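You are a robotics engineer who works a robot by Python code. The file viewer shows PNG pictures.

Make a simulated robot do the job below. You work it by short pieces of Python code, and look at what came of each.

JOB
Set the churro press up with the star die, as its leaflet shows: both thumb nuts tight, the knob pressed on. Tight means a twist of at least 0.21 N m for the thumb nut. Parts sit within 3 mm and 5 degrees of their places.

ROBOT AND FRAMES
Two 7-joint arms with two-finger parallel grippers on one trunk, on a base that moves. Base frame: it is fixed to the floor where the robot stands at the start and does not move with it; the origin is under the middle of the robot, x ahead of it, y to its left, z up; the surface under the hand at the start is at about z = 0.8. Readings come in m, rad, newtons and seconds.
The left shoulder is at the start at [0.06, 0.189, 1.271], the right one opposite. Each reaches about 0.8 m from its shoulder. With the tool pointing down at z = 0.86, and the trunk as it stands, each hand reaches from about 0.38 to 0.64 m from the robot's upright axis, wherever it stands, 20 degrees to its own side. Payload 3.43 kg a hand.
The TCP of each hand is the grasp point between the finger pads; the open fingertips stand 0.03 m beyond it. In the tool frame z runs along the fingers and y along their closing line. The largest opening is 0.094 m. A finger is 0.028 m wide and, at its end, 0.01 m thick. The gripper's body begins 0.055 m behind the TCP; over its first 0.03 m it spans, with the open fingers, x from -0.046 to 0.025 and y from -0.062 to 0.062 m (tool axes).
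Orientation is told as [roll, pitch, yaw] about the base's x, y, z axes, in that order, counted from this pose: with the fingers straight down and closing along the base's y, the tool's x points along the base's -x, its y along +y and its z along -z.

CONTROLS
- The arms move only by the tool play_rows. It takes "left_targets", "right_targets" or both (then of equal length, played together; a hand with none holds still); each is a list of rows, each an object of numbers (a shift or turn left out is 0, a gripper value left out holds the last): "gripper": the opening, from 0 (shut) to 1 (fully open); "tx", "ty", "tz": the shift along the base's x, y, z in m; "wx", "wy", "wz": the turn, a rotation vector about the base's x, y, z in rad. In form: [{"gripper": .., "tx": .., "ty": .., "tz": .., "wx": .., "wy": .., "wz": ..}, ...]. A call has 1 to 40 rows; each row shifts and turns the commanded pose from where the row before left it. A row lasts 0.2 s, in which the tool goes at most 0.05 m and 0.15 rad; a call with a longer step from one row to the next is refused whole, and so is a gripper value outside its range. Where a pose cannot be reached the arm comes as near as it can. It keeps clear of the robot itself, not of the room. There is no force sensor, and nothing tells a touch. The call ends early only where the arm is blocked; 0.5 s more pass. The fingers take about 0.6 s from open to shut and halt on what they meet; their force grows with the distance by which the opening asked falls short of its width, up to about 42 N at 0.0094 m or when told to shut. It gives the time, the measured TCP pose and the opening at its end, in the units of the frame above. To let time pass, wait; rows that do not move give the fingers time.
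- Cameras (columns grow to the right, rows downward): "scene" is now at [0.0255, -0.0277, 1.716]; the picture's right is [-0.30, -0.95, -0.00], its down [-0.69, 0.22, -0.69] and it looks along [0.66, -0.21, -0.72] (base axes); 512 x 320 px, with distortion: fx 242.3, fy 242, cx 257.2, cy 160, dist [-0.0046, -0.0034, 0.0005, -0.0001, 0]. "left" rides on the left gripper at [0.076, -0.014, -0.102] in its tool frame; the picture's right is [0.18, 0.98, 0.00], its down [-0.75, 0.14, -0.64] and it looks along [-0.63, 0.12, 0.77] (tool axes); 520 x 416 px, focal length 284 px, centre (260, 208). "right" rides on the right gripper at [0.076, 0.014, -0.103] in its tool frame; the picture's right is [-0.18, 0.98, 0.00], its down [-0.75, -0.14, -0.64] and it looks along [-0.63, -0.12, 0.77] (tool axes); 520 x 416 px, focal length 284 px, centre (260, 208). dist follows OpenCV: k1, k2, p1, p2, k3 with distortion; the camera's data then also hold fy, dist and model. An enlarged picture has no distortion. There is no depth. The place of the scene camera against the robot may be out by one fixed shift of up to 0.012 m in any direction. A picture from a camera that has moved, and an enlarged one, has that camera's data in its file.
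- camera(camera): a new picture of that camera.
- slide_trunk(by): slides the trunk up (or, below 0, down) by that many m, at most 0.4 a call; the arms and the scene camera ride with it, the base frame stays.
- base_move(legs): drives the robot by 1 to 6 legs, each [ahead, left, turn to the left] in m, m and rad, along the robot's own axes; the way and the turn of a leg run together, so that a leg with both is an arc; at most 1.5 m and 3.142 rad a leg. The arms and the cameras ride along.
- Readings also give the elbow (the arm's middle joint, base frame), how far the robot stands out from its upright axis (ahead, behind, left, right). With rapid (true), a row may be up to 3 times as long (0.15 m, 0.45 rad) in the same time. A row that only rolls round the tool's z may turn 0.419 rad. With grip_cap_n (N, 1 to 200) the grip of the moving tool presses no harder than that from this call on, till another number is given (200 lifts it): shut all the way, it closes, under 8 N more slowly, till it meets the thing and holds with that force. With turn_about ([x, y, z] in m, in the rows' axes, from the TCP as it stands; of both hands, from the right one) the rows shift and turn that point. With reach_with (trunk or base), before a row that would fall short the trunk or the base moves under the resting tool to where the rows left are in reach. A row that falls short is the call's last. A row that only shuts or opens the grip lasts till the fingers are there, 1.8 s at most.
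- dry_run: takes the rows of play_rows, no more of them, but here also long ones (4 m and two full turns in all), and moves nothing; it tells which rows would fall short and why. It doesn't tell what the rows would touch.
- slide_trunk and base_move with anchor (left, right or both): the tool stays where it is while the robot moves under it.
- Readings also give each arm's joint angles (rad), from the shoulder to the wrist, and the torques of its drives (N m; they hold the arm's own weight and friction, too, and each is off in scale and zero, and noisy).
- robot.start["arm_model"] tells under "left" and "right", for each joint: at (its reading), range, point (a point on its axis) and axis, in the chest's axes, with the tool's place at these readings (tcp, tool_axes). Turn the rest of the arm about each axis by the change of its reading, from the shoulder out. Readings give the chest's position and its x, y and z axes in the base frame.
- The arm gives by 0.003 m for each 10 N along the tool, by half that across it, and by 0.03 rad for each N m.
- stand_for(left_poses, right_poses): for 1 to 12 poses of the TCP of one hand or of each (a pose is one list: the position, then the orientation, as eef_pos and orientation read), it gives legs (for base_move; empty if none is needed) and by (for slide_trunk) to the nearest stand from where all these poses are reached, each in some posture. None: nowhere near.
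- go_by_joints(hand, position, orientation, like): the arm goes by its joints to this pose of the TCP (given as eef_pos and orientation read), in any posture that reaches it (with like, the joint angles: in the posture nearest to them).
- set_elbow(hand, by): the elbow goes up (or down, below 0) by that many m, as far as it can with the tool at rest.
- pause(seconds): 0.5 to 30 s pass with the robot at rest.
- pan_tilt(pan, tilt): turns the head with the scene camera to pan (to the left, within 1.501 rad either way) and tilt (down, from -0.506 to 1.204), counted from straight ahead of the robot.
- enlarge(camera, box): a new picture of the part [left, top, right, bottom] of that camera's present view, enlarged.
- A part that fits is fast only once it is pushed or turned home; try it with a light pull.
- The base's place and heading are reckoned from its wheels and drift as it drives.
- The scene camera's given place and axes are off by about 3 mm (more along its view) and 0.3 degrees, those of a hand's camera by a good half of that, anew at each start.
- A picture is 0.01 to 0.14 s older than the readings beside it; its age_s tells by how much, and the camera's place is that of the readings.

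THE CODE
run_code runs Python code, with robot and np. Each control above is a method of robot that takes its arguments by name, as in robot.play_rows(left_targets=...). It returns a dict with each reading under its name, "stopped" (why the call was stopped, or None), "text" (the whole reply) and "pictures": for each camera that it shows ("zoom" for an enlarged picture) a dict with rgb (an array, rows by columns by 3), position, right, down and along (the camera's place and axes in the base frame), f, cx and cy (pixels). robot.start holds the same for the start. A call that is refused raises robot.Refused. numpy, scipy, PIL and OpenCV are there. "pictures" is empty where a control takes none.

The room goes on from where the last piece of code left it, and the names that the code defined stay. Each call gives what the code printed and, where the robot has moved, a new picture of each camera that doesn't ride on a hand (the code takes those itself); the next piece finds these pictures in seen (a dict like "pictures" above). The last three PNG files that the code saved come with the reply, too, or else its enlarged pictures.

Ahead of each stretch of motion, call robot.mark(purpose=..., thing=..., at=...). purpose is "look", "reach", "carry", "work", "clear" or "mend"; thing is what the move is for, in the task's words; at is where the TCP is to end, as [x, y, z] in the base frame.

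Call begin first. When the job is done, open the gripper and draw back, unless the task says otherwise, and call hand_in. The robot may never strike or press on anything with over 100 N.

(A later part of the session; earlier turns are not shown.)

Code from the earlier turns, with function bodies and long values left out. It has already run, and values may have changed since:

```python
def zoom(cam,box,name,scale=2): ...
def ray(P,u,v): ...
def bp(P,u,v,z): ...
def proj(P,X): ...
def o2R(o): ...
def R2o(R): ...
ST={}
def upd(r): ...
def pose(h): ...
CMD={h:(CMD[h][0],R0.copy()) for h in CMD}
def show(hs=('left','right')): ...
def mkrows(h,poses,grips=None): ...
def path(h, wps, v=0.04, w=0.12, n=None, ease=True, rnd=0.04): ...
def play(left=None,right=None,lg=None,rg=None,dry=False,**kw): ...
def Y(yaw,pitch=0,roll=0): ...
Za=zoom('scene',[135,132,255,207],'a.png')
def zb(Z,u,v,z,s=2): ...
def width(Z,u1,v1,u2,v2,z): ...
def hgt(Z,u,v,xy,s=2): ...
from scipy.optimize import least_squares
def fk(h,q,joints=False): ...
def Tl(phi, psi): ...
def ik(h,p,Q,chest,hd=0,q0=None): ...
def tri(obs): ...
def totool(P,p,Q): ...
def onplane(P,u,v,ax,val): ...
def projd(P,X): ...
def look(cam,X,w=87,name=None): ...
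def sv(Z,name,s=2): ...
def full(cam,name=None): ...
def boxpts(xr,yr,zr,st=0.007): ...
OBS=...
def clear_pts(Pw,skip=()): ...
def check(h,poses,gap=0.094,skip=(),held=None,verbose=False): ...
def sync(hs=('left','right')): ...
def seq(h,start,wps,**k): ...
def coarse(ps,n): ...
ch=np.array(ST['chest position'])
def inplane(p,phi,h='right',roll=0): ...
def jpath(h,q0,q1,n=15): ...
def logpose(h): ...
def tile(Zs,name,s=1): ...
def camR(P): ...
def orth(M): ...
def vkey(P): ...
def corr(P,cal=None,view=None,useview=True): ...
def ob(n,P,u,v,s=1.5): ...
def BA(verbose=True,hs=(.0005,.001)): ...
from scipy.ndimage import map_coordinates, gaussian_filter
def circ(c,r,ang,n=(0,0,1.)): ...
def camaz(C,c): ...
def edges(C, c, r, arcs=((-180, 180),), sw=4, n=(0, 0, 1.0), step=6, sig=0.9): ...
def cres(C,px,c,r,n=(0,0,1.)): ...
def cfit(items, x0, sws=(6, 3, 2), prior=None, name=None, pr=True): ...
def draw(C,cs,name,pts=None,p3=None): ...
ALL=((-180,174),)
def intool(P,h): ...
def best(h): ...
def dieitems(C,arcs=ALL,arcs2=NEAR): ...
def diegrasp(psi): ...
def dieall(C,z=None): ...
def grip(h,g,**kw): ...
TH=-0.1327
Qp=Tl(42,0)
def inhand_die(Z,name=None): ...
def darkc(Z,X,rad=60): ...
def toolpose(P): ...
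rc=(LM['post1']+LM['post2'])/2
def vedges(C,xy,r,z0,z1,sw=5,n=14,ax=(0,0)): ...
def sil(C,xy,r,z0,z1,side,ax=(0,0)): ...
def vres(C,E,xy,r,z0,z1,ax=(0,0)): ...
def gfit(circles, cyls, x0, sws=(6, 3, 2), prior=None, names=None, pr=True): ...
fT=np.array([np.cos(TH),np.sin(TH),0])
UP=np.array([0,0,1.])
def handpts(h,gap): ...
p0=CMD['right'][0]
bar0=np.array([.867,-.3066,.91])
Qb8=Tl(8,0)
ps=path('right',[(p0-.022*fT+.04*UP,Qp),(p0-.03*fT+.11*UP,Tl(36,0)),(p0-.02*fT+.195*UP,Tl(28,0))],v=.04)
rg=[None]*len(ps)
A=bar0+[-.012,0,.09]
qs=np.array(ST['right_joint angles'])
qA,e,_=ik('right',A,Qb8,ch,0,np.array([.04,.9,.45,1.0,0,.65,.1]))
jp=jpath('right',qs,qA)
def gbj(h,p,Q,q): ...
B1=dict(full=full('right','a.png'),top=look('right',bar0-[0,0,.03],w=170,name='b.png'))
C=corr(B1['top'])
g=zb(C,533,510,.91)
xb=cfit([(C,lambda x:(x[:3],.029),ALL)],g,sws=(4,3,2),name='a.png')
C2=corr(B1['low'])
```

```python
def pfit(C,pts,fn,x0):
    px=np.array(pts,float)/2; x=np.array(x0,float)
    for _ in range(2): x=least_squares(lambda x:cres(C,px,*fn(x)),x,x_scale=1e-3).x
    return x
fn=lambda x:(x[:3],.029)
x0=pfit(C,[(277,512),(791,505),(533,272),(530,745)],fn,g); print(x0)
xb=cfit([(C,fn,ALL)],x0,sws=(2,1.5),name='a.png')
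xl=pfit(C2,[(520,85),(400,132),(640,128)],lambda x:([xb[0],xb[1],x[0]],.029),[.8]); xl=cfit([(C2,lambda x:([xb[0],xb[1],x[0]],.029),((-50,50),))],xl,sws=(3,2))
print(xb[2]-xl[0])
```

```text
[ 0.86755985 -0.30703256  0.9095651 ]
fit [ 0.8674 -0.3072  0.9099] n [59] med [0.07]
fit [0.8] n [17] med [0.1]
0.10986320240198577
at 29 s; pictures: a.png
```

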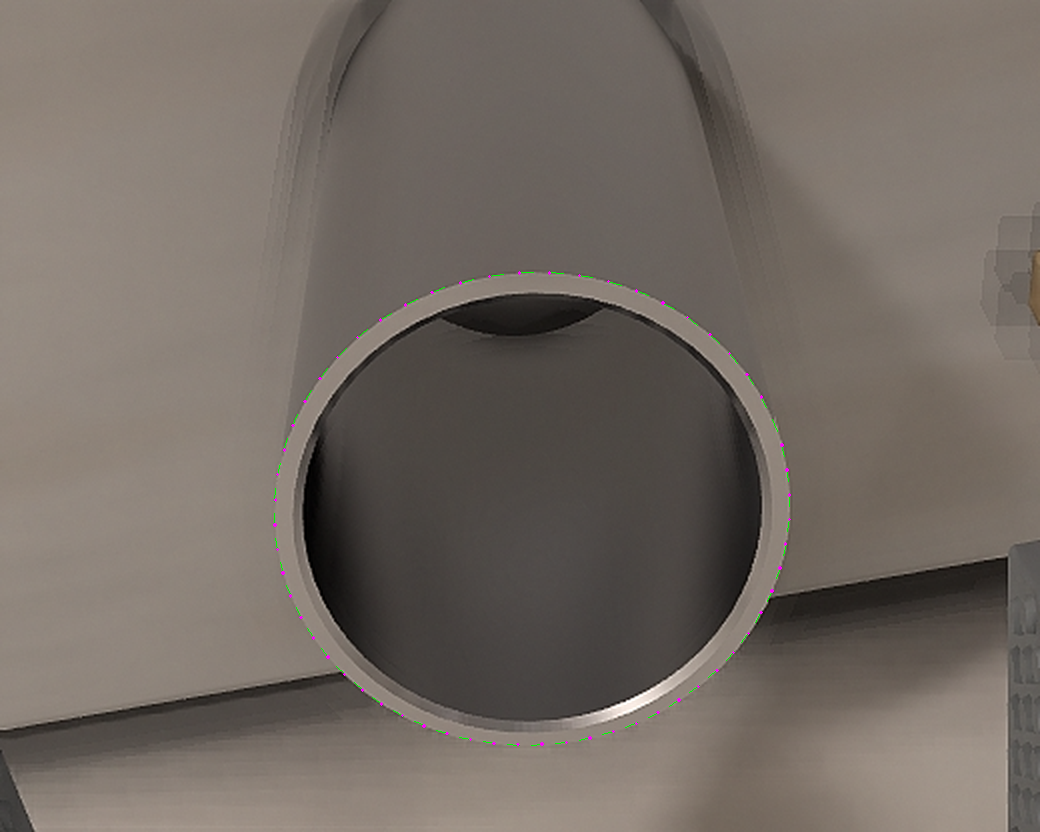

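```python
gb=np.r_[xb[:2],.914]-.0024*fT
play(right=path('right',[(gb+[-.002,0,.03],Qb8),(gb,Qb8)],v=.03)); show(['right']); logpose('right')
B2=look('right',xb,w=220); C=corr(B2)
def rimfit(C,x0,name=None,r=.029):
    # coarse search first, on the whole rim
    C['_g']=gaussian_filter(C['rgb'].astype(float),(.9,.9,0)); g=C['_g'].mean(2); gm=np.minimum(np.hypot(*np.gradient(g)),4); a=np.linspace(0,6.28,90); bestv=(-1,None)
    for dx in np.arange(-.003,.0031,.00025):
        for dy in np.arange(-.003,.0031,.00025):
            for dz in(-.001,0,.001):
                p=proj(C,circ(x0+[dx,dy,dz],r,a)); v=map_coordinates(gm,[p[:,1]-.5,p[:,0]-.5],order=1).mean()
                if v>bestv[0]: bestv=(v,x0+[dx,dy,dz])
    return cfit([(C,lambda x:(x[:3],r),ALL)],bestv[1],sws=(3,2),name=name)
x=rimfit(C,xb,'a.png'); pt,Qt=toolpose(B2); print('rim in tool',Qt.T@(x-pt))
```

```text
right [ 0.8657 -0.3067  0.9133] [-0.003 -0.142 -0.131] gap 0.0827 q [0.037, 1.168, 0.375, 0.895, -0.024, 0.56, 0.112] tq [0.06, -18.26, -9.96, -4.8, -0.06, -0.21, -0.04]
t 30.5 base [0.2711, -0.0945, 0.0] trunk [-0.843, 0.147] stopped None
cam in tool [ 0.0777  0.0155 -0.1034] [-0.6308 -0.1159  0.7671] [-0.183   0.9831 -0.002 ] | read-cmd [ 0.6  0.2 -0.7] [-3.3 -2.   1.3] | fk-read [0.1 2.3 1.8]
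fit [ 0.8672 -0.3059  0.9095] n [57] med [0.09]
rim in tool [-0.00232713 -0.00093532  0.00479227]
at 31 s; pictures: scene, a.png
```

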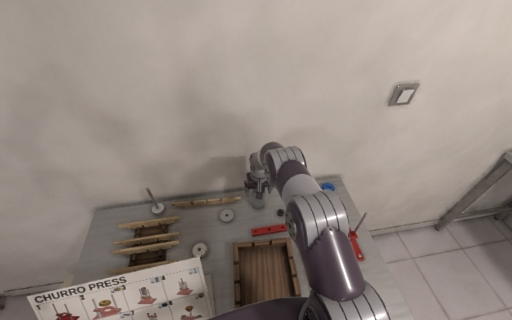

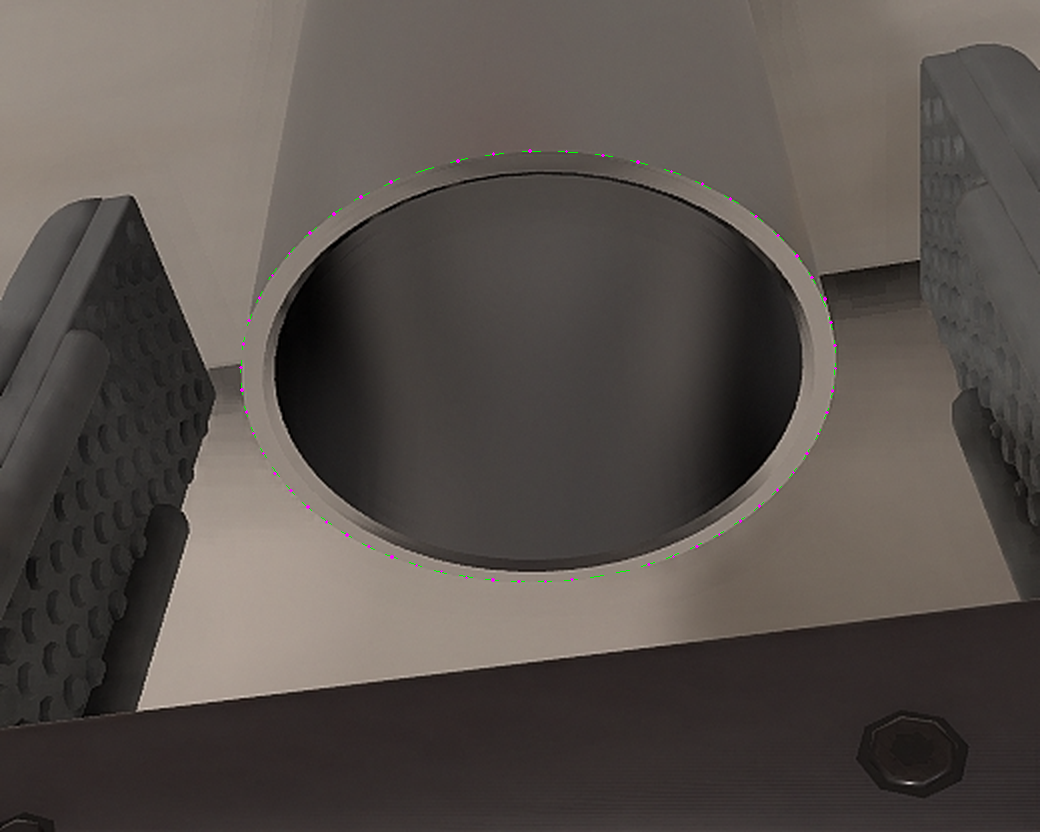

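```python
grip('right',0.0)
B3=look('right',xb,w=220); C=corr(B3); x=rimfit(C,x); pt,Qt=toolpose(B3); rim_t=Qt.T@(x-pt); axis_t=Qt.T@UP; print(rim_t,axis_t)
del OBS['barrel']
Qbp=Tl(8,38); offb=Qbp@rim_t; RC=np.r_[rc[:2],0]
tb=RC-np.r_[offb[:2],0]; 
heldb=np.vstack([circ([0,0,z],.029,np.linspace(0,6.28,30)) for z in np.linspace(-.11,0,10)])@Qb8+rim_t
p0=CMD['right'][0]
ps=path('right',[(p0+[-.004,0,.05],Qb8),([.79,-.43,1.05],Tl(8,12)),(tb+.09*fT+1.085*UP,Tl(8,30)),(tb+.015*fT+1.085*UP,Qbp),(tb+1.07*UP,Qbp),(tb+1.022*UP,Qbp)],v=.038)
print(len(ps)); check('right',ps[1:],gap=.058,held=heldb); check('right',[(tb+1.007*UP,Qbp)],gap=.075); play(right=ps+[(tb+1.005*UP,Qbp)],dry=True);
```

```text
gap 0.0577 None
fit [ 0.867  -0.3062  0.9095] n [54] med [0.1]
[-0.00208272 -0.00064317  0.00498641] [-0.13941874 -0.00252747 -0.99023029]
16
{'finger': (0.011, 'post2', 14), 'carr': (0.018, 'post2', 14), 'body': (0.036, 'post2', 14), 'wrist': (0.054, 'wall', 0), 'cam': (0.085, 'post2', 14), 'held': (0.022, 'yoke', 14), 'fore': (0.085, 'wall', 0)} q end [ 0.85  0.35  0.76  1.62  0.35  0.41 -1.7 ]
{'finger': (0.009, 'post2', 0), 'carr': (0.003, 'post2', 0), 'body': (0.021, 'post2', 0), 'wrist': (0.065, 'post2', 0), 'cam': (0.074, 'post2', 0), 'fore': (0.155, 'post1', 0)} q end [ 0.85  0.29  0.94  1.48  0.34  0.42 -1.69]
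every row is in reach
at 32 s; pictures: scene, 203_zoom.png
```

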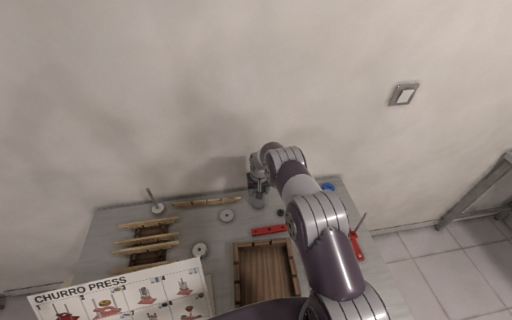

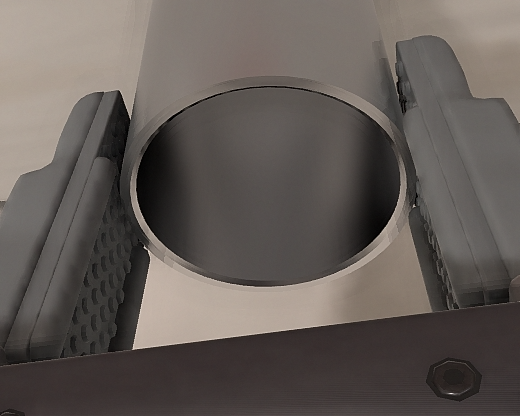

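```python
Qbp=Tl(8,50); offb=Qbp@rim_t; tb=RC-np.r_[offb[:2],0]
ps=path('right',[(p0+[-.004,0,.05],Qb8),([.79,-.43,1.05],Tl(8,18)),(tb+.09*fT+1.085*UP,Tl(8,40)),(tb+.015*fT+1.085*UP,Qbp),(tb+1.07*UP,Qbp),(tb+1.021*UP,Qbp)],v=.036)
print(len(ps)); check('right',ps[1:],gap=.058,held=heldb); check('right',[(tb+1.007*UP,Qbp)],gap=.075)
r=play(right=ps+[(tb+1.005*UP,Qbp)],dry=True)
if 'every row' in r['text']:
    robot.mark(purpose='carry',thing='barrel',at=[float(tb[0]),float(tb[1]),1.007])
    play(right=ps); show(['right']); logpose('right')
    B4=dict(full=full('right','a.png'),low=look('right',RC+.9*UP,w=130,name='b.png'),top=look('right',RC+1.016*UP,w=220))
    H4=look('scene',RC+.93*UP,85,'c.png')
```

```text
17
{'finger': (0.02, 'post2', 15), 'carr': (0.019, 'post2', 15), 'body': (0.035, 'post2', 15), 'wrist': (0.053, 'wall', 0), 'cam': (0.077, 'post2', 15), 'held': (0.021, 'yoke', 15), 'fore': (0.085, 'wall', 0)} q end [ 0.85  0.37  0.74  1.6   0.33  0.45 -1.89]
{'finger': (0.018, 'post2', 0), 'carr': (0.01, 'post2', 0), 'body': (0.021, 'post2', 0), 'wrist': (0.064, 'post2', 0), 'cam': (0.066, 'post2', 0), 'fore': (0.155, 'post1', 0)} q end [ 0.85  0.33  0.91  1.47  0.32  0.46 -1.88]
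every row is in reach
right [ 0.5883 -0.5311  1.0211] [ 0.001 -0.136  0.736] gap 0.0577 q [0.84, 0.363, 0.756, 1.597, 0.319, 0.449, -1.868] tq [-0.21, -13.69, -10.07, -4.05, 0.04, 0.09, -0.01]
t 36.5 base [0.2711, -0.0945, 0.0] trunk [-0.843, 0.147] stopped None
cam in tool [ 0.0764  0.0144 -0.1015] [-0.6322 -0.1176  0.7659] [-0.1842  0.9829 -0.0011] | read-cmd [ 0.3 -0.8  0.1] [-1.7  3.3 -3.8] | fk-read [0.2 0.  0.7]
at 37 s; pictures: scene, a.png, b.png, c.png
```

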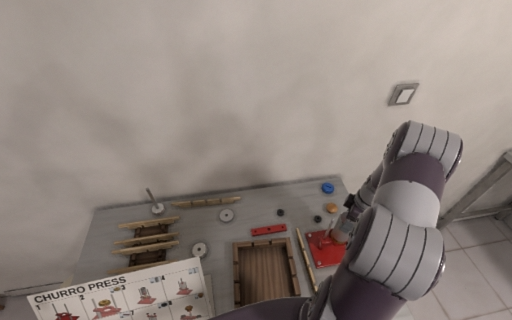

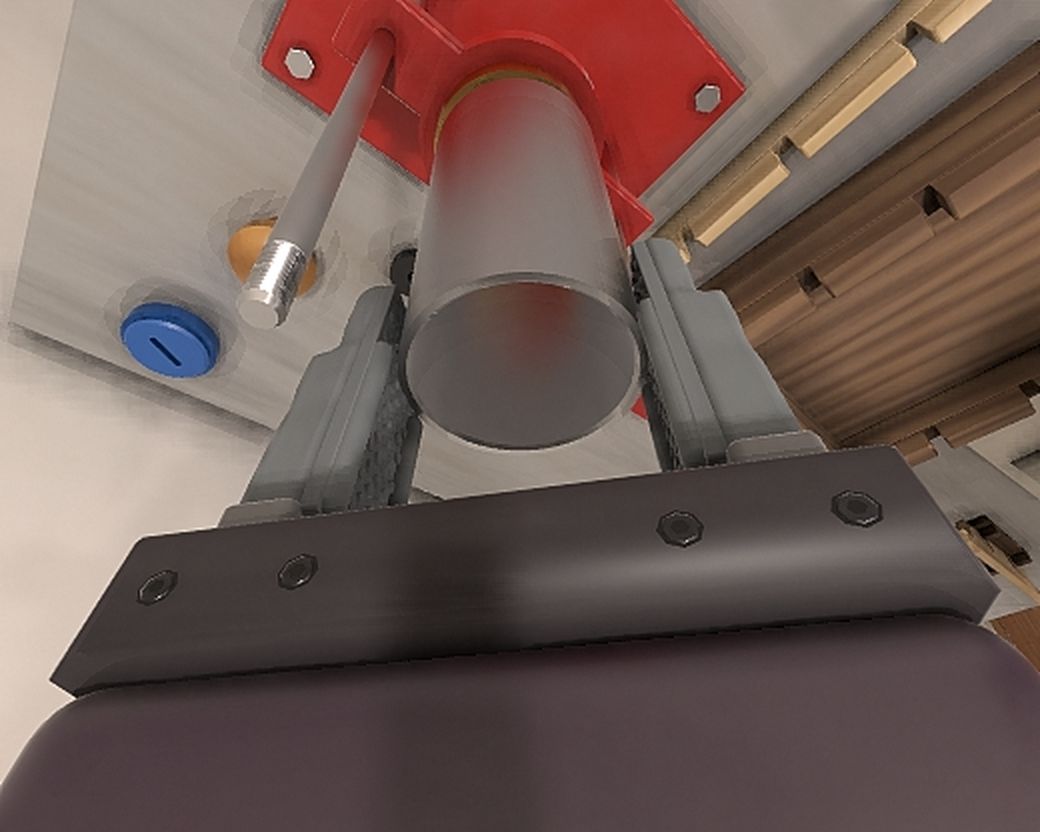

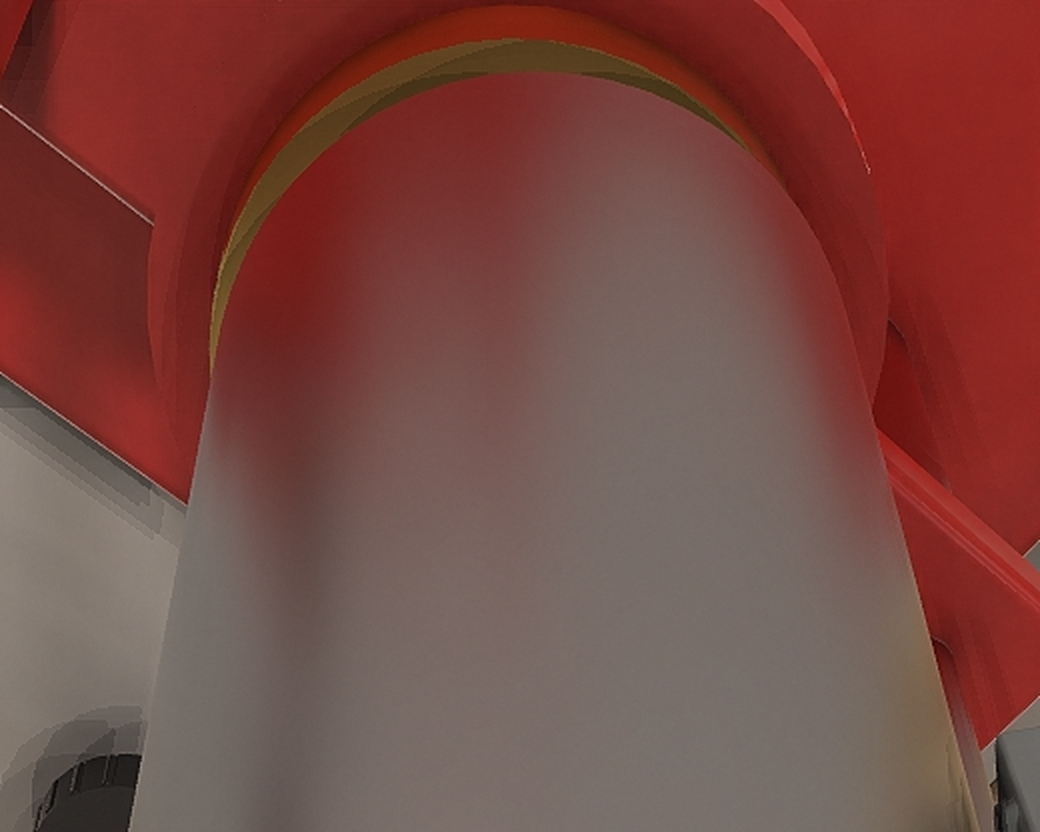

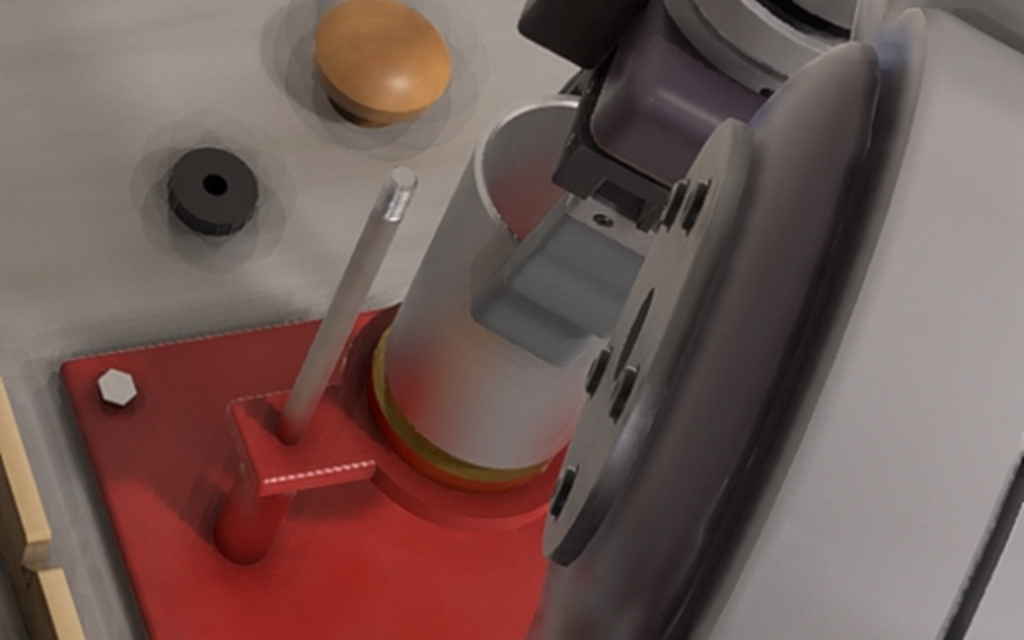

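```python
C=corr(B4['low']); Ch=corr(H4); ZF=.8935
d1=pfit(C,[(520,39),(400,62),(290,148),(220,270),(640,62),(735,132)],lambda x:([x[0],x[1],ZF],.029),rc[:2])
b1=pfit(C,[(540,71),(420,94),(300,172),(230,290),(660,95),(770,170),(835,280)],lambda x:([x[0],x[1],.906],.029),rc[:2]); print(d1,b1,(b1-d1)*1000)
d2=pfit(Ch,[(373,365),(390,420),(430,462),(490,482),(540,470)],lambda x:([x[0],x[1],ZF],.029),rc[:2])
b2=pfit(Ch,[(386,365),(400,412),(440,452),(495,469),(545,461)],lambda x:([x[0],x[1],.906],.029),rc[:2]); print(d2,b2,(b2-d2)*1000)
x=gfit([(C,lambda x:([x[0],x[1],ZF],.029),((-50,50),)),(C,lambda x:([x[0]+x[4],x[1]+x[5],ZF+x[6]],.029),((-75,75),)),(Ch,lambda x:([x[2],x[3],ZF],.029),((-80,50),)),(Ch,lambda x:([x[2]+x[4],x[3]+x[5],ZF+x[6]],.029),((-80,50),))],[],np.r_[d1,d2,b1-d1,.0125],sws=(3,2),prior=lambda x:(x[6]-.0125)/.001,names=[(C,'a.png'),(Ch,'b.png')])
Ct=corr(B4['top']); pt,Qt=toolpose(B4['top']); xt=rimfit(Ct,pt+Qt@rim_t); print('rim in tool',Qt.T@(xt-pt),'lean (top-bottom)',(xt[:2]-x[:2]-x[4:6])*1000)
```

```text
[ 0.59166753 -0.52938221] [ 0.58982304 -0.52908522] [-1.84449558  0.29699674]
[ 0.59067478 -0.53005219] [ 0.58864163 -0.52906654] [-2.03314786  0.98565235]
fit [ 5.918e-01 -5.296e-01  5.908e-01 -5.296e-01 -2.000e-03  5.000e-04
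  1.280e-02] [(17, 0.18), (26, 0.2), (22, 0.06), (20, 0.11)]
fit [ 0.5905 -0.5291  1.0154] n [52] med [0.23]
rim in tool [-0.00221223 -0.0006509   0.00519149] lean (top-bottom) [ 0.73980951 -0.01072292]
at 37 s; pictures: a.png, b.png
```

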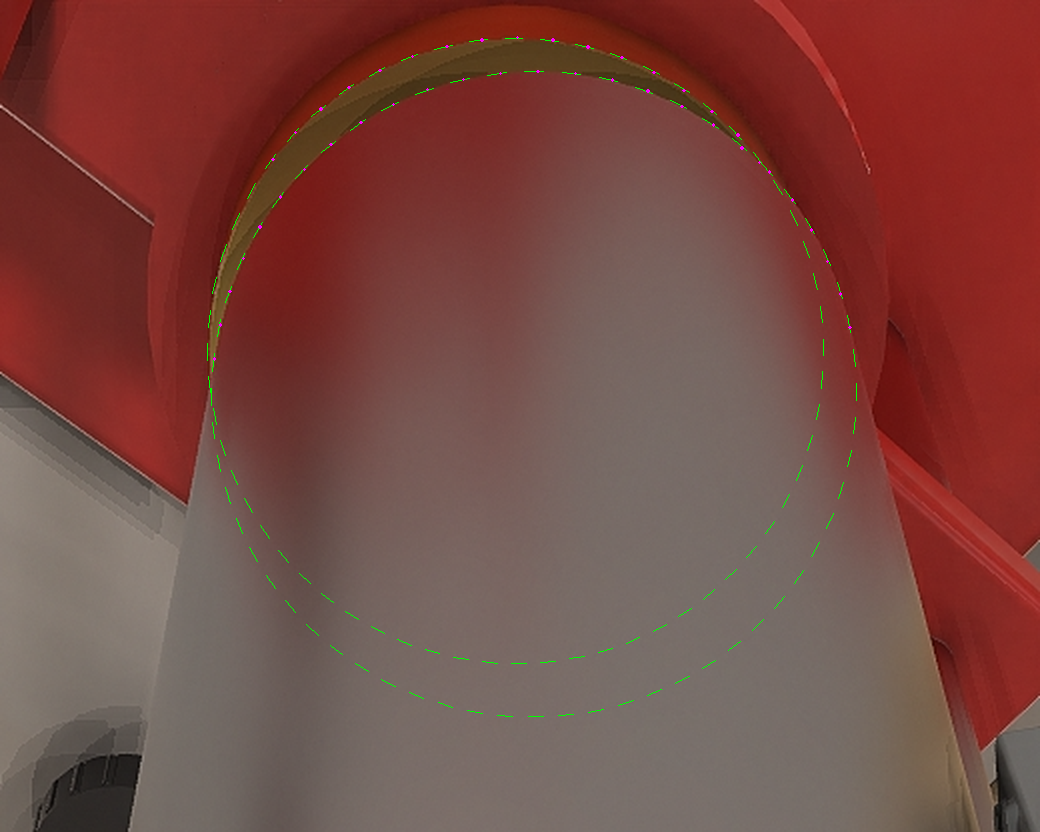

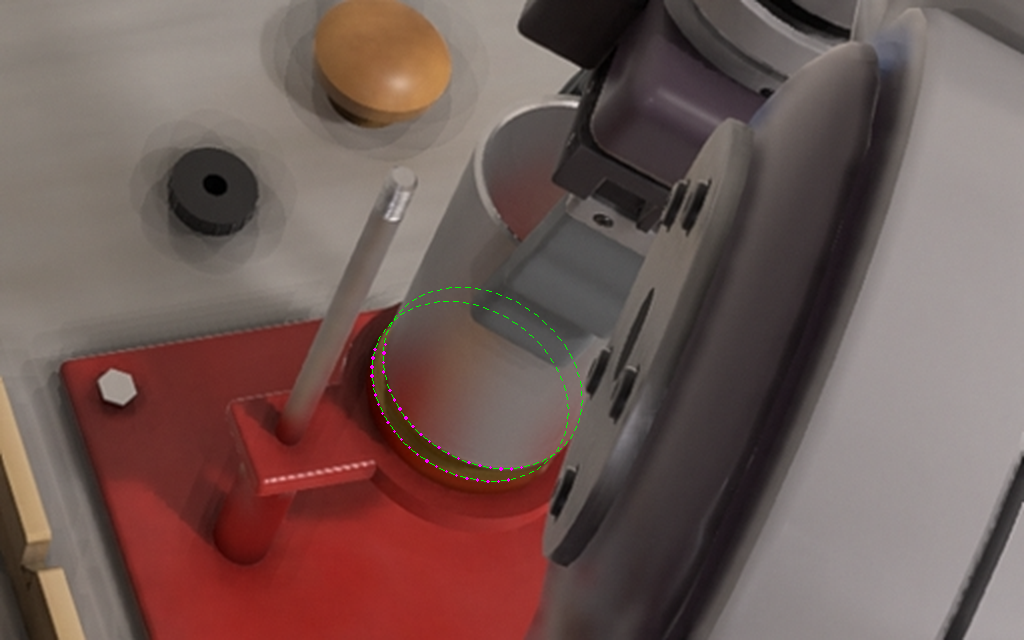

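```python
p0=CMD['right'][0]; d=np.array([.0018,-.0005,0])
play(right=[(p0+d-.002*UP,Qbp),(p0+d-.005*UP,Qbp),(p0+d-.008*UP,Qbp),(p0+d-.011*UP,Qbp),(p0+d-.0128*UP,Qbp)]); show(['right'])
B5=dict(low=look('right',RC+.9*UP,w=130),top=look('right',RC+1.004*UP,w=220)); H5=look('scene',RC+.93*UP,85,'b.png')
Ct=corr(B5['top']); pt,Qt=toolpose(B5['top']); xt=rimfit(Ct,pt+Qt@rim_t); print('rim in tool',Qt.T@(xt-pt)); sv(B5['low'],'a.png')
```

```text
right [ 0.5899 -0.5326  1.0076] [ 0.003 -0.136  0.736] gap 0.0577 q [0.836, 0.398, 0.768, 1.573, 0.335, 0.428, -1.88] tq [-0.05, -13.6, -10.34, -4.32, 0.01, 0.11, -0.03]
t 37.9 base [0.2711, -0.0945, 0.0] trunk [-0.843, 0.147] stopped None
fit [ 0.5921 -0.53    1.0035] n [53] med [0.21]
rim in tool [-0.00223316 -0.0006372   0.00519873]
at 38 s; pictures: scene, b.png, a.png
```

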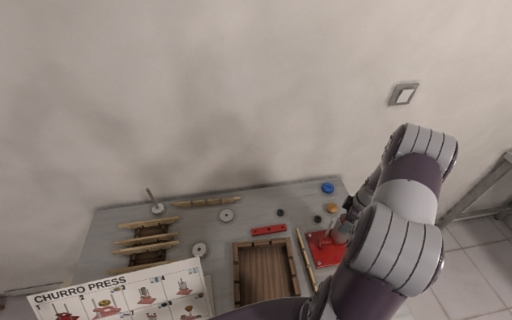

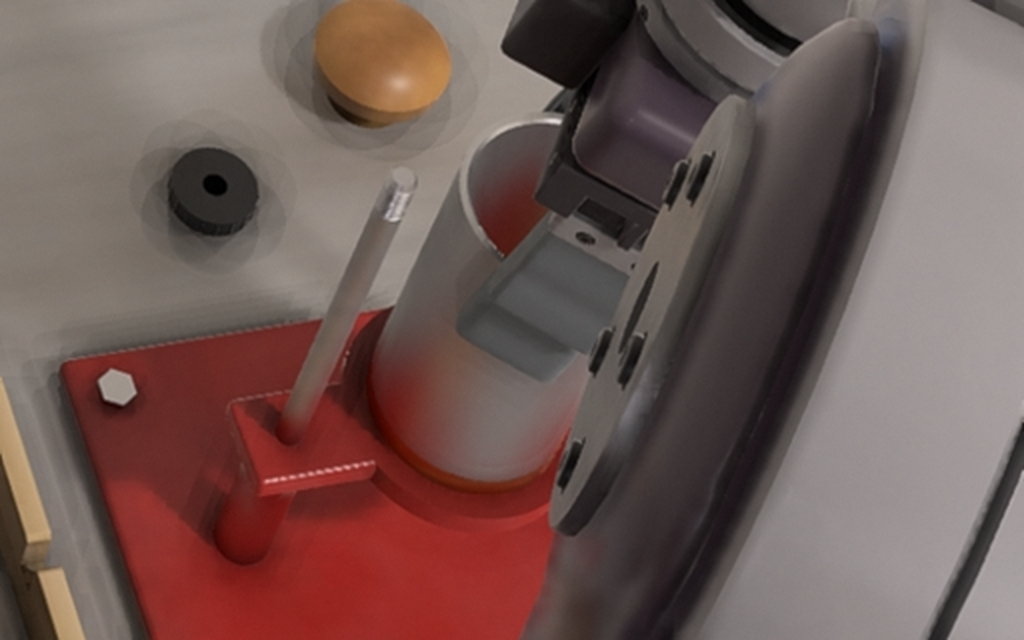

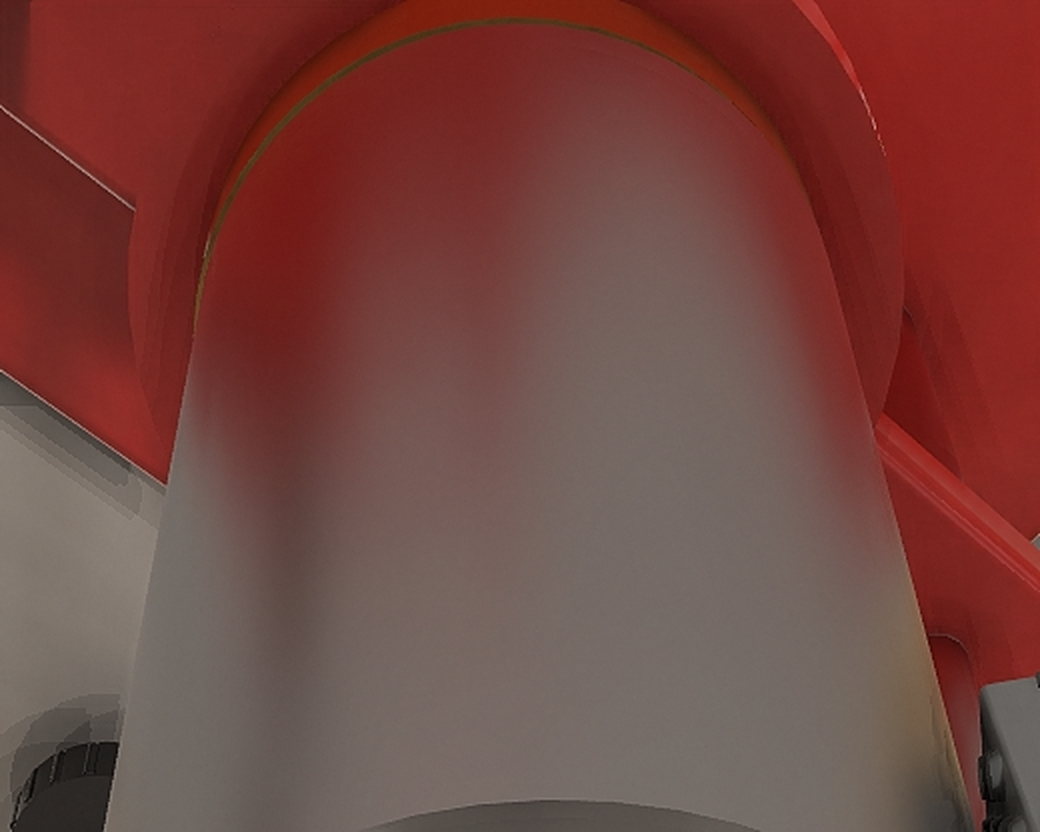

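```python
HP=look('scene',[.963,.117,.88],85); Cp=corr(HP)
g=zb(Cp,*(proj(Cp,np.array([.963,.117,.818]))*2),.818); sv(HP,'a.png')
OBS['barrel']=(rc[0],rc[1],.029,1.004)
```

```text
at 38 s; pictures: a.png
```

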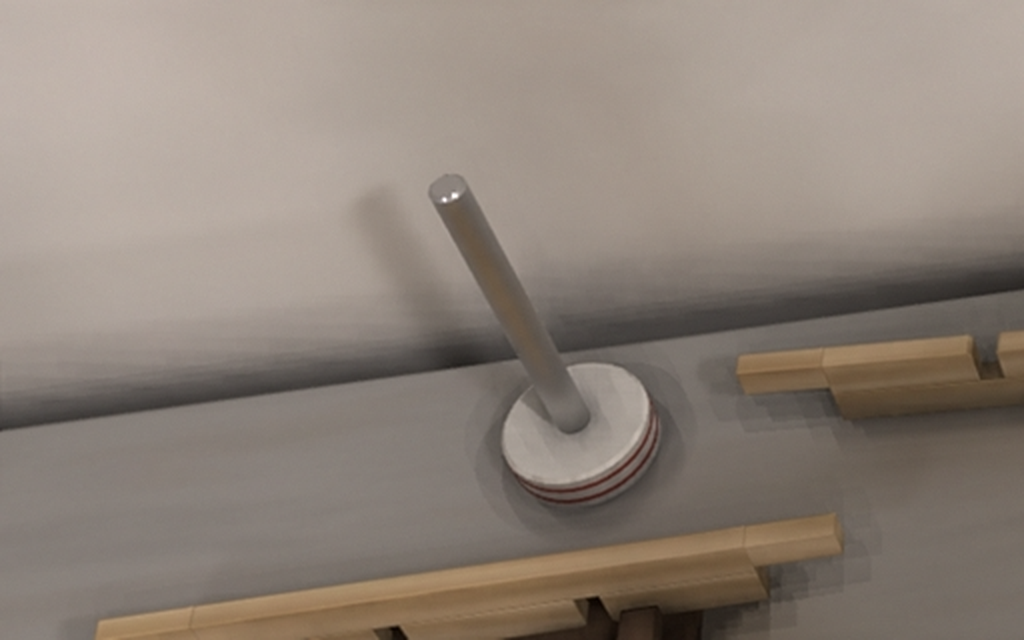

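```python
print(tri([(Cp,447,186),(corr(Za),287,72)]),tri([(Cp,576,423),(corr(Za),348,247)]))
pl=tri([(Cp,447,186),(corr(Za),287,72)])[0]
print(hgt(Cp,576,423,pl), [zb(Cp,u,v,.8).round(4) for u,v in[(0,430),(1023,290)]])
PL=np.array([.9635,.1165,.961]); 
def lpose(xy,zc,phi=35):
    # TCP so that the lowest finger corner is at height zc, 3 mm past the rod
    Q=inplane(np.r_[xy[:2],0],phi,'left'); f=np.array([Q[0,2],Q[1,2],0]);f/=np.linalg.norm(f)
    return np.r_[xy[:2],zc]+.003*f-Q@np.array([.014,0,.03]),Q
gl,Ql=lpose(PL,PL[2]-.04); print(gl)
pre=gl-.075*Ql[:,2]+.012*UP
w1=np.array([.66,.24,1.17]); w2=np.array([.83,.135,1.10])
lp=path('left',[(w1,inplane(w1,14,'left')),(w2,inplane(w2,30,'left')),(pre,Ql)],v=.045)
check('left',lp,verbose=False)
ga,Qa=lpose(rc,1.055+.12); ge,_=lpose(rc,.8995+.12)
m1=np.array([.93,.06,1.07]); m2=np.array([.87,-.17,1.17]); m3=np.array([.73,-.41,1.21])
lc=seq('left',(gl,Ql),[(gl+[-.005,0,.06],Ql),(m1,inplane(m1,35,'left')),(m2,inplane(m2,35,'left')),(m3,inplane(m3,35,'left')),(ga,Qa),(ge,Qa)])
check('left',lp[-1:]+[(gl,Ql)]+lc,gap=.012,skip=('plunger',),verbose=True)
Qpark=Tl(24,50); fp=np.array([Qpark[0,2],Qpark[1,2],0]);fp/=np.linalg.norm(fp); park=RC-.15*fp+1.10*UP
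p0=CMD['right'][0]
rp=path('right',[(p0+.065*UP,Qbp),(p0+.095*UP-.04*fp,Tl(12,50)),(park,Qpark)],v=.04); check('right',rp,gap=.075,skip=('barrel',)); print(len(lp),len(rp),park)
L_=lp+[(gl,Ql)]+coarse(lc,22); play(left=L_,right=rp+[rp[-1]]*(len(L_)-len(rp)),dry=True);
```

```text
(array([0.9697, 0.1189, 0.9528]), [0.67, 0.67]) (array([0.9692, 0.1192, 0.8104]), [0.39, 0.39])
[0.9695 0.1195 0.8104] [array([1.0371, 0.3239, 0.8   ]), array([ 0.9873, -0.0422,  0.8   ])]
[0.96076267 0.11639974 0.95360463]
{'finger': (0.053, 'wall', 14), 'carr': (0.081, 'wall', 14), 'body': (0.078, 'wall', 14), 'wrist': (0.104, 'wall', 14), 'cam': (0.088, 'leaf', 10), 'fore': (0.165, 'leaf', 13)} q end [ 0.04  1.01  0.06  1.48  0.08 -0.02 -0.08]
0 [0.918 0.115 1.027] [ 0.04  0.95  0.2   1.39  0.4  -0.   -0.4 ] 0.0
1 [0.961 0.116 0.954] [ 0.04  1.28  0.12  1.05 -0.02  0.08  0.02] 0.0
2 [0.96  0.116 0.967] [ 0.04  1.24  0.12  1.08 -0.02  0.08  0.02] 0.0
3 [0.957 0.116 0.998] [ 0.04  1.15  0.13  1.15 -0.01  0.1   0.01] 0.0
4 [0.949 0.101 1.029] [ 0.01  1.04  0.14  1.24 -0.01  0.11  0.01] 0.0
5 [0.937 0.075 1.055] [-0.03  0.95  0.15  1.33 -0.01  0.1   0.01] 0.0
6 [0.926 0.045 1.077] [-0.08  0.87  0.15  1.39 -0.01  0.11  0.01] 0.0
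7 [0.917 0.01  1.092] [-0.14  0.83  0.15  1.43 -0.01  0.12  0.01] 0.0
8 [ 0.908 -0.024  1.107] [-0.2   0.79  0.15  1.45 -0.01  0.15  0.01] 0.0
9 [ 0.899 -0.059  1.122] [-0.26  0.77  0.14  1.46 -0.01  0.17  0.01] 0.0
10 [ 0.89  -0.094  1.137] [-0.32  0.75  0.12  1.45 -0.01  0.21  0.01] 0.0
11 [ 0.881 -0.128  1.152] [-0.38  0.74  0.1   1.44 -0.01  0.26  0.01] 0.0
12 [ 0.872 -0.163  1.167] [-0.44  0.74  0.08  1.41 -0.    0.31  0.01] 0.0
13 [ 0.855 -0.196  1.174] [-0.51  0.73  0.07  1.4  -0.01  0.33  0.01] 0.0
14 [ 0.835 -0.23   1.18 ] [-0.57  0.72  0.07  1.4  -0.01  0.34  0.02] 0.0
15 [ 0.816 -0.263  1.185] [-0.64  0.73  0.06  1.38 -0.02  0.36  0.02] 0.0
16 [ 0.797 -0.296  1.191] [-0.7   0.74  0.04  1.35 -0.02  0.39  0.02] 0.0
17 [ 0.777 -0.329  1.197] [-0.76  0.77  0.03  1.31 -0.02  0.43  0.02] 0.0
18 [ 0.758 -0.362  1.202] [-0.82  0.8   0.    1.25 -0.01  0.47  0.02] 0.0
19 [ 0.739 -0.395  1.208] [-0.88  0.85 -0.02  1.17 -0.    0.53  0.01] 0.0
20 [ 0.713 -0.424  1.21 ] [-0.93  0.88 -0.04  1.13 -0.    0.56  0.  ] 0.0
21 [ 0.683 -0.449  1.209] [-0.99  0.9  -0.04  1.11 -0.    0.57  0.01] 0.0
22 [ 0.653 -0.473  1.209] [-1.05  0.93 -0.06  1.07 -0.    0.59  0.01] 0.0
23 [ 0.624 -0.498  1.208] [-1.11  0.97 -0.07  1.01 -0.    0.62  0.01] 0.0
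24 [ 0.594 -0.523  1.208] [-1.17  1.03 -0.1   0.93 -0.    0.67  0.  ] 0.0
25 [ 0.589 -0.526  1.174] [-1.17  1.06 -0.07  0.95 -0.    0.59  0.  ] 0.0
26 [ 0.589 -0.526  1.136] [-1.17  1.09 -0.03  0.96 -0.    0.51  0.  ] 0.0
27 [ 0.589 -0.526  1.097] [-1.17  1.15 -0.    0.95 -0.    0.43  0.  ] 0.0
28 [ 0.589 -0.526  1.066] [-1.17  1.2   0.01  0.93 -0.    0.39  0.  ] 0.0
29 [ 0.589 -0.526  1.052] [-1.17  1.23  0.01  0.92 -0.    0.37  0.  ] 0.0
{'finger': (0.015, 'barrel', 29), 'carr': (0.032, 'post1', 29), 'body': (0.035, 'wall', 1), 'wrist': (0.062, 'wall', 1), 'cam': (0.078, 'post1', 29), 'fore': (0.128, 'wall', 1)} q end [-1.17  1.23  0.01  0.92 -0.    0.37  0.  ]
{'finger': (0.021, 'post2', 0), 'carr': (0.019, 'post2', 0), 'body': (0.034, 'post2', 0), 'wrist': (0.078, 'post2', 0), 'cam': (0.076, 'post2', 0), 'fore': (0.169, 'post1', 0)} q end [ 1.36  0.43  0.54  1.5   0.45  0.94 -2.41]
15 8 [ 0.4797025  -0.63006412  1.1       ]
every row is in reach
at 38 s; pictures: scene
```

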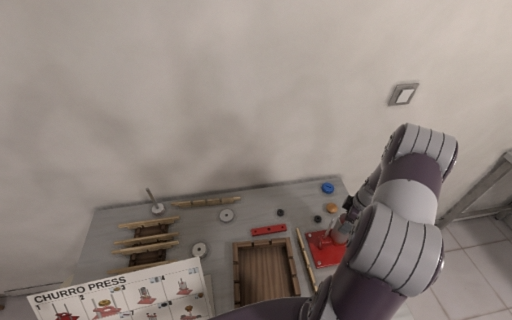

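```python
PHI=33
gl,Ql=lpose(PL,PL[2]-.04,PHI); fl=np.array([Ql[0,2],Ql[1,2],0]);fl/=np.linalg.norm(fl)
pre=gl-.035*fl+.065*UP
lp=path('left',[(w1,inplane(w1,12,'left')),(w2,inplane(w2,27,'left')),(pre,Ql)],v=.045); check('left',lp)
Qpark=Tl(22,36); fp=np.array([Qpark[0,2],Qpark[1,2],0]);fp/=np.linalg.norm(fp); park=RC-.135*fp+1.09*UP
rp=path('right',[(p0+.068*UP,Qbp),(p0+.09*UP-.04*fp,Tl(12,46)),(park,Qpark)],v=.035); check('right',rp,gap=.075,skip=('barrel',))
rp=[(p0,Qbp)]*2+rp; rp+=[rp[-1]]*(len(lp)-len(rp)); rg=[.8]+[None]*(len(lp)-1)
ga,Qa=lpose(rc,1.055+.12,PHI); ge,_=lpose(rc,.8995+.12,PHI)
lc=seq('left',(gl,Ql),[(gl+[-.005,0,.06],Ql),(m1,inplane(m1,PHI,'left')),(m2,inplane(m2,PHI,'left')),(m3,inplane(m3,PHI,'left')),(ga,Qa),(ge,Qa)])
L_=lp+[(gl,Ql)]+coarse(lc,22); r=play(left=L_,right=rp+[rp[-1]]*(len(L_)-len(rp)),dry=True)
if 'every row' in r['text']:
    robot.mark(purpose='reach',thing='plunger',at=[float(v) for v in gl])
    play(left=lp,right=rp,lg=list(np.linspace(.97,.55,len(lp))),rg=rg); show(); logpose('left'); logpose('right')
    P1=dict(full=full('left','a.png'),top=look('left',PL,w=100,name='b.png'))
    R1=dict(full=full('right','c.png'))
```

```text
{'finger': (0.044, 'wall', 14), 'carr': (0.071, 'wall', 14), 'body': (0.066, 'wall', 14), 'wrist': (0.092, 'wall', 14), 'cam': (0.094, 'leaf', 9), 'fore': (0.154, 'wall', 14)} q end [ 0.04  1.06  0.06  1.38 -0.02  0.06  0.02]
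{'finger': (0.02, 'post2', 0), 'carr': (0.019, 'post2', 0), 'body': (0.034, 'post2', 0), 'wrist': (0.077, 'post2', 0), 'cam': (0.075, 'post2', 0), 'fore': (0.168, 'post1', 0)} q end [ 1.36  0.2   0.74  1.64  0.55  0.75 -2.3 ]
every row is in reach
left [0.9261 0.1155 1.0177] [-0.001 -0.575  0.034] gap 0.052 q [0.038, 1.025, 0.122, 1.353, 0.045, 0.065, -0.047] tq [0.36, -23.49, -10.96, -5.72, 0.17, -0.73, -0.04]
right [ 0.4724 -0.5933  1.0898] [-0.002 -0.384  0.499] gap 0.0756 q [1.358, 0.199, 0.738, 1.644, 0.557, 0.75, -2.304] tq [-0.06, -10.58, -8.89, -3.95, 0.12, 0.35, -0.01]
t 42.1 base [0.2711, -0.0945, 0.0] trunk [-0.843, 0.147] stopped None
cam in tool [ 0.0769 -0.0132 -0.1025] [-0.6316  0.1195  0.7661] [1.860e-01 9.826e-01 1.000e-04] | read-cmd [-0.8  0.3 -1.1] [-0.9  0.9 -3.2] | fk-read [-0.7  0.2  0.2]
cam in tool [ 0.0774  0.0146 -0.1028] [-0.6303 -0.1223  0.7666] [-0.1876  0.9824  0.0025] | read-cmd [ 0.7 -0.2 -0.2] [-1.6 -0.9  2.6] | fk-read [-1.   0.5  0.9]
at 42 s; pictures: scene, a.png, b.png, c.png
```

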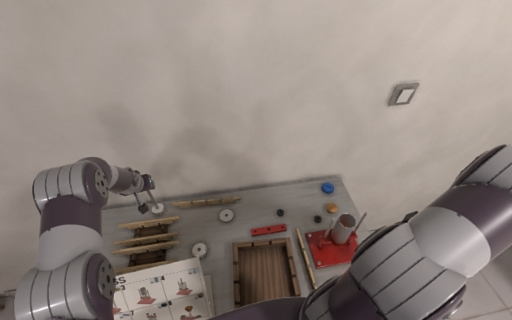

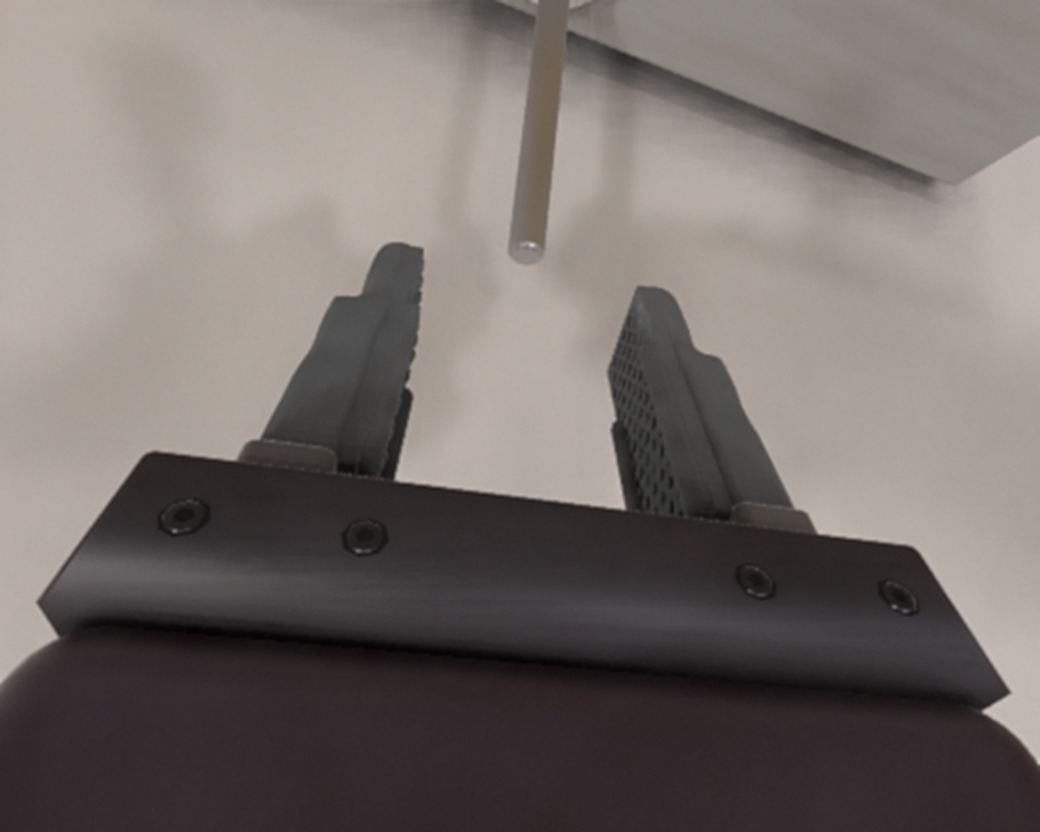

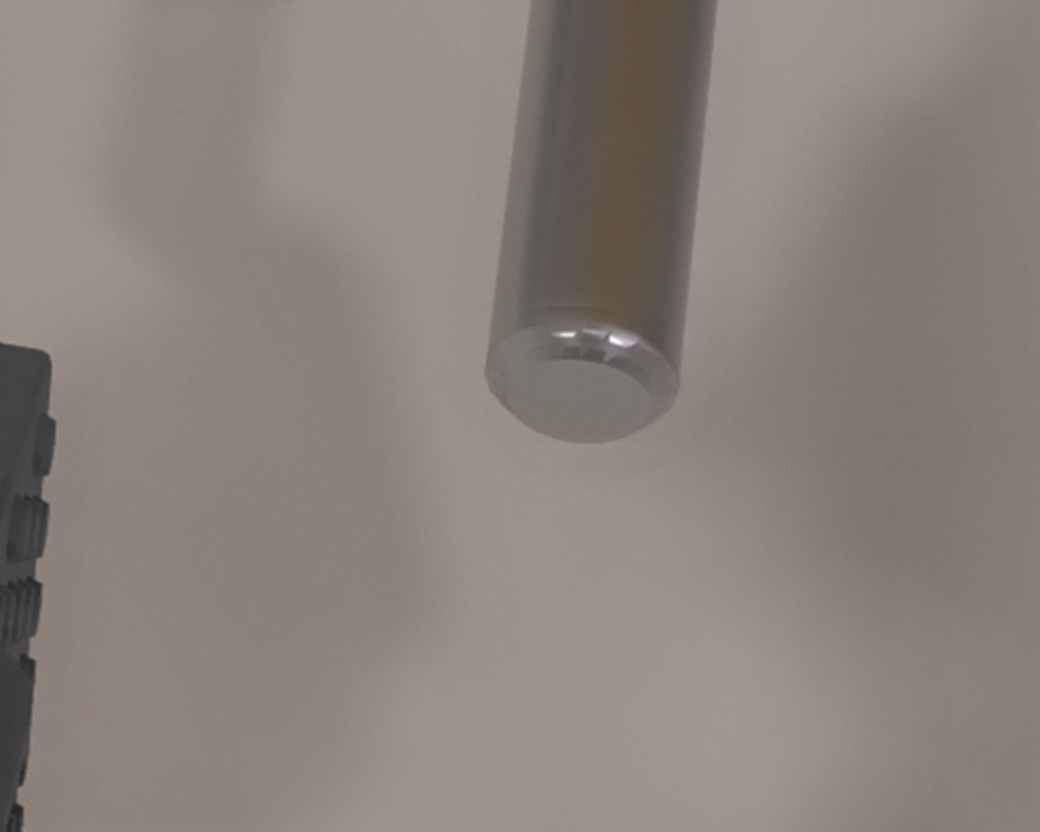

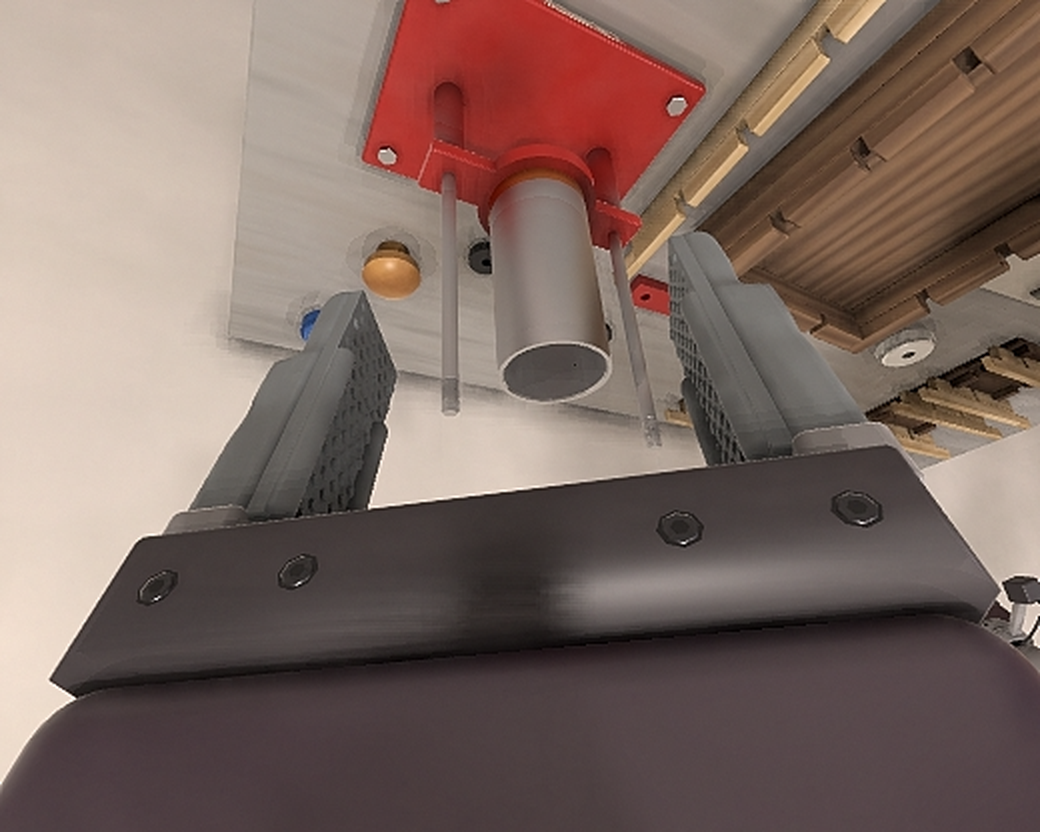

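```python
Cl=corr(P1['top']); print(tri([(Cp,447,186),(Cl,581,401)]))
PL=tri([(Cp,447,186),(Cl,581,401)])[0]; print('rod dia',width(Cl,485,372,681,385,PL[2]-.0015),'flat',width(Cl,507,396,654,406,PL[2]),'piston top',hgt(Cp,576,423,PL))
gl,Ql=lpose(PL,PL[2]-.041,PHI); print(gl)
lp=path('left',[(gl-.008*fl+.02*UP,Ql),(gl,Ql)],v=.03); check('left',lp,gap=.05,skip=('plunger',))
```

```text
(array([0.9686, 0.1197, 0.9551]), [0.84, 0.84])
rod dia 0.012599092500759784 flat 0.009438780240384338 piston top [0.9687 0.1193 0.8114]
[0.96700356 0.11963453 0.94688506]
{'finger': (0.009, 'wall', 4), 'carr': (0.035, 'wall', 4), 'body': (0.027, 'wall', 4), 'wrist': (0.052, 'wall', 4), 'cam': (0.131, 'wall', 4), 'fore': (0.119, 'wall', 4)} q end [ 0.04  1.37  0.04  1.   -0.01  0.17  0.01]
at 42 s; pictures: none, as the robot has not moved
```

```python
PL=np.array([.9635,.119,.9585]); gl,Ql=lpose(PL,PL[2]-.041,PHI)
lp=path('left',[(gl-.008*fl+.02*UP,Ql),(gl,Ql)],v=.03)
play(left=lp); show(['left']); logpose('left')
P2=dict(full=full('left','a.png'),top=look('left',PL,w=120,name='b.png'),low=look('left',PL-[0,0,.14],w=120,name='c.png'))
```

```text
left [0.9621 0.1196 0.9503] [-0.001 -0.573  0.034] gap 0.052 q [0.044, 1.321, 0.063, 1.044, 0.04, 0.14, -0.045] tq [-0.15, -26.15, -10.68, -5.41, 0.15, -0.88, -0.04]
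t 43.6 base [0.2711, -0.0945, 0.0] trunk [-0.843, 0.147] stopped None
cam in tool [ 0.0774 -0.0146 -0.1035] [-0.6315  0.1193  0.7661] [ 0.1842  0.9829 -0.0012] | read-cmd [0.2 0.7 0. ] [-0.9  2.9 -6.8] | fk-read [-2.   0.6 -0.2]
at 44 s; pictures: scene, a.png, b.png, c.png
```

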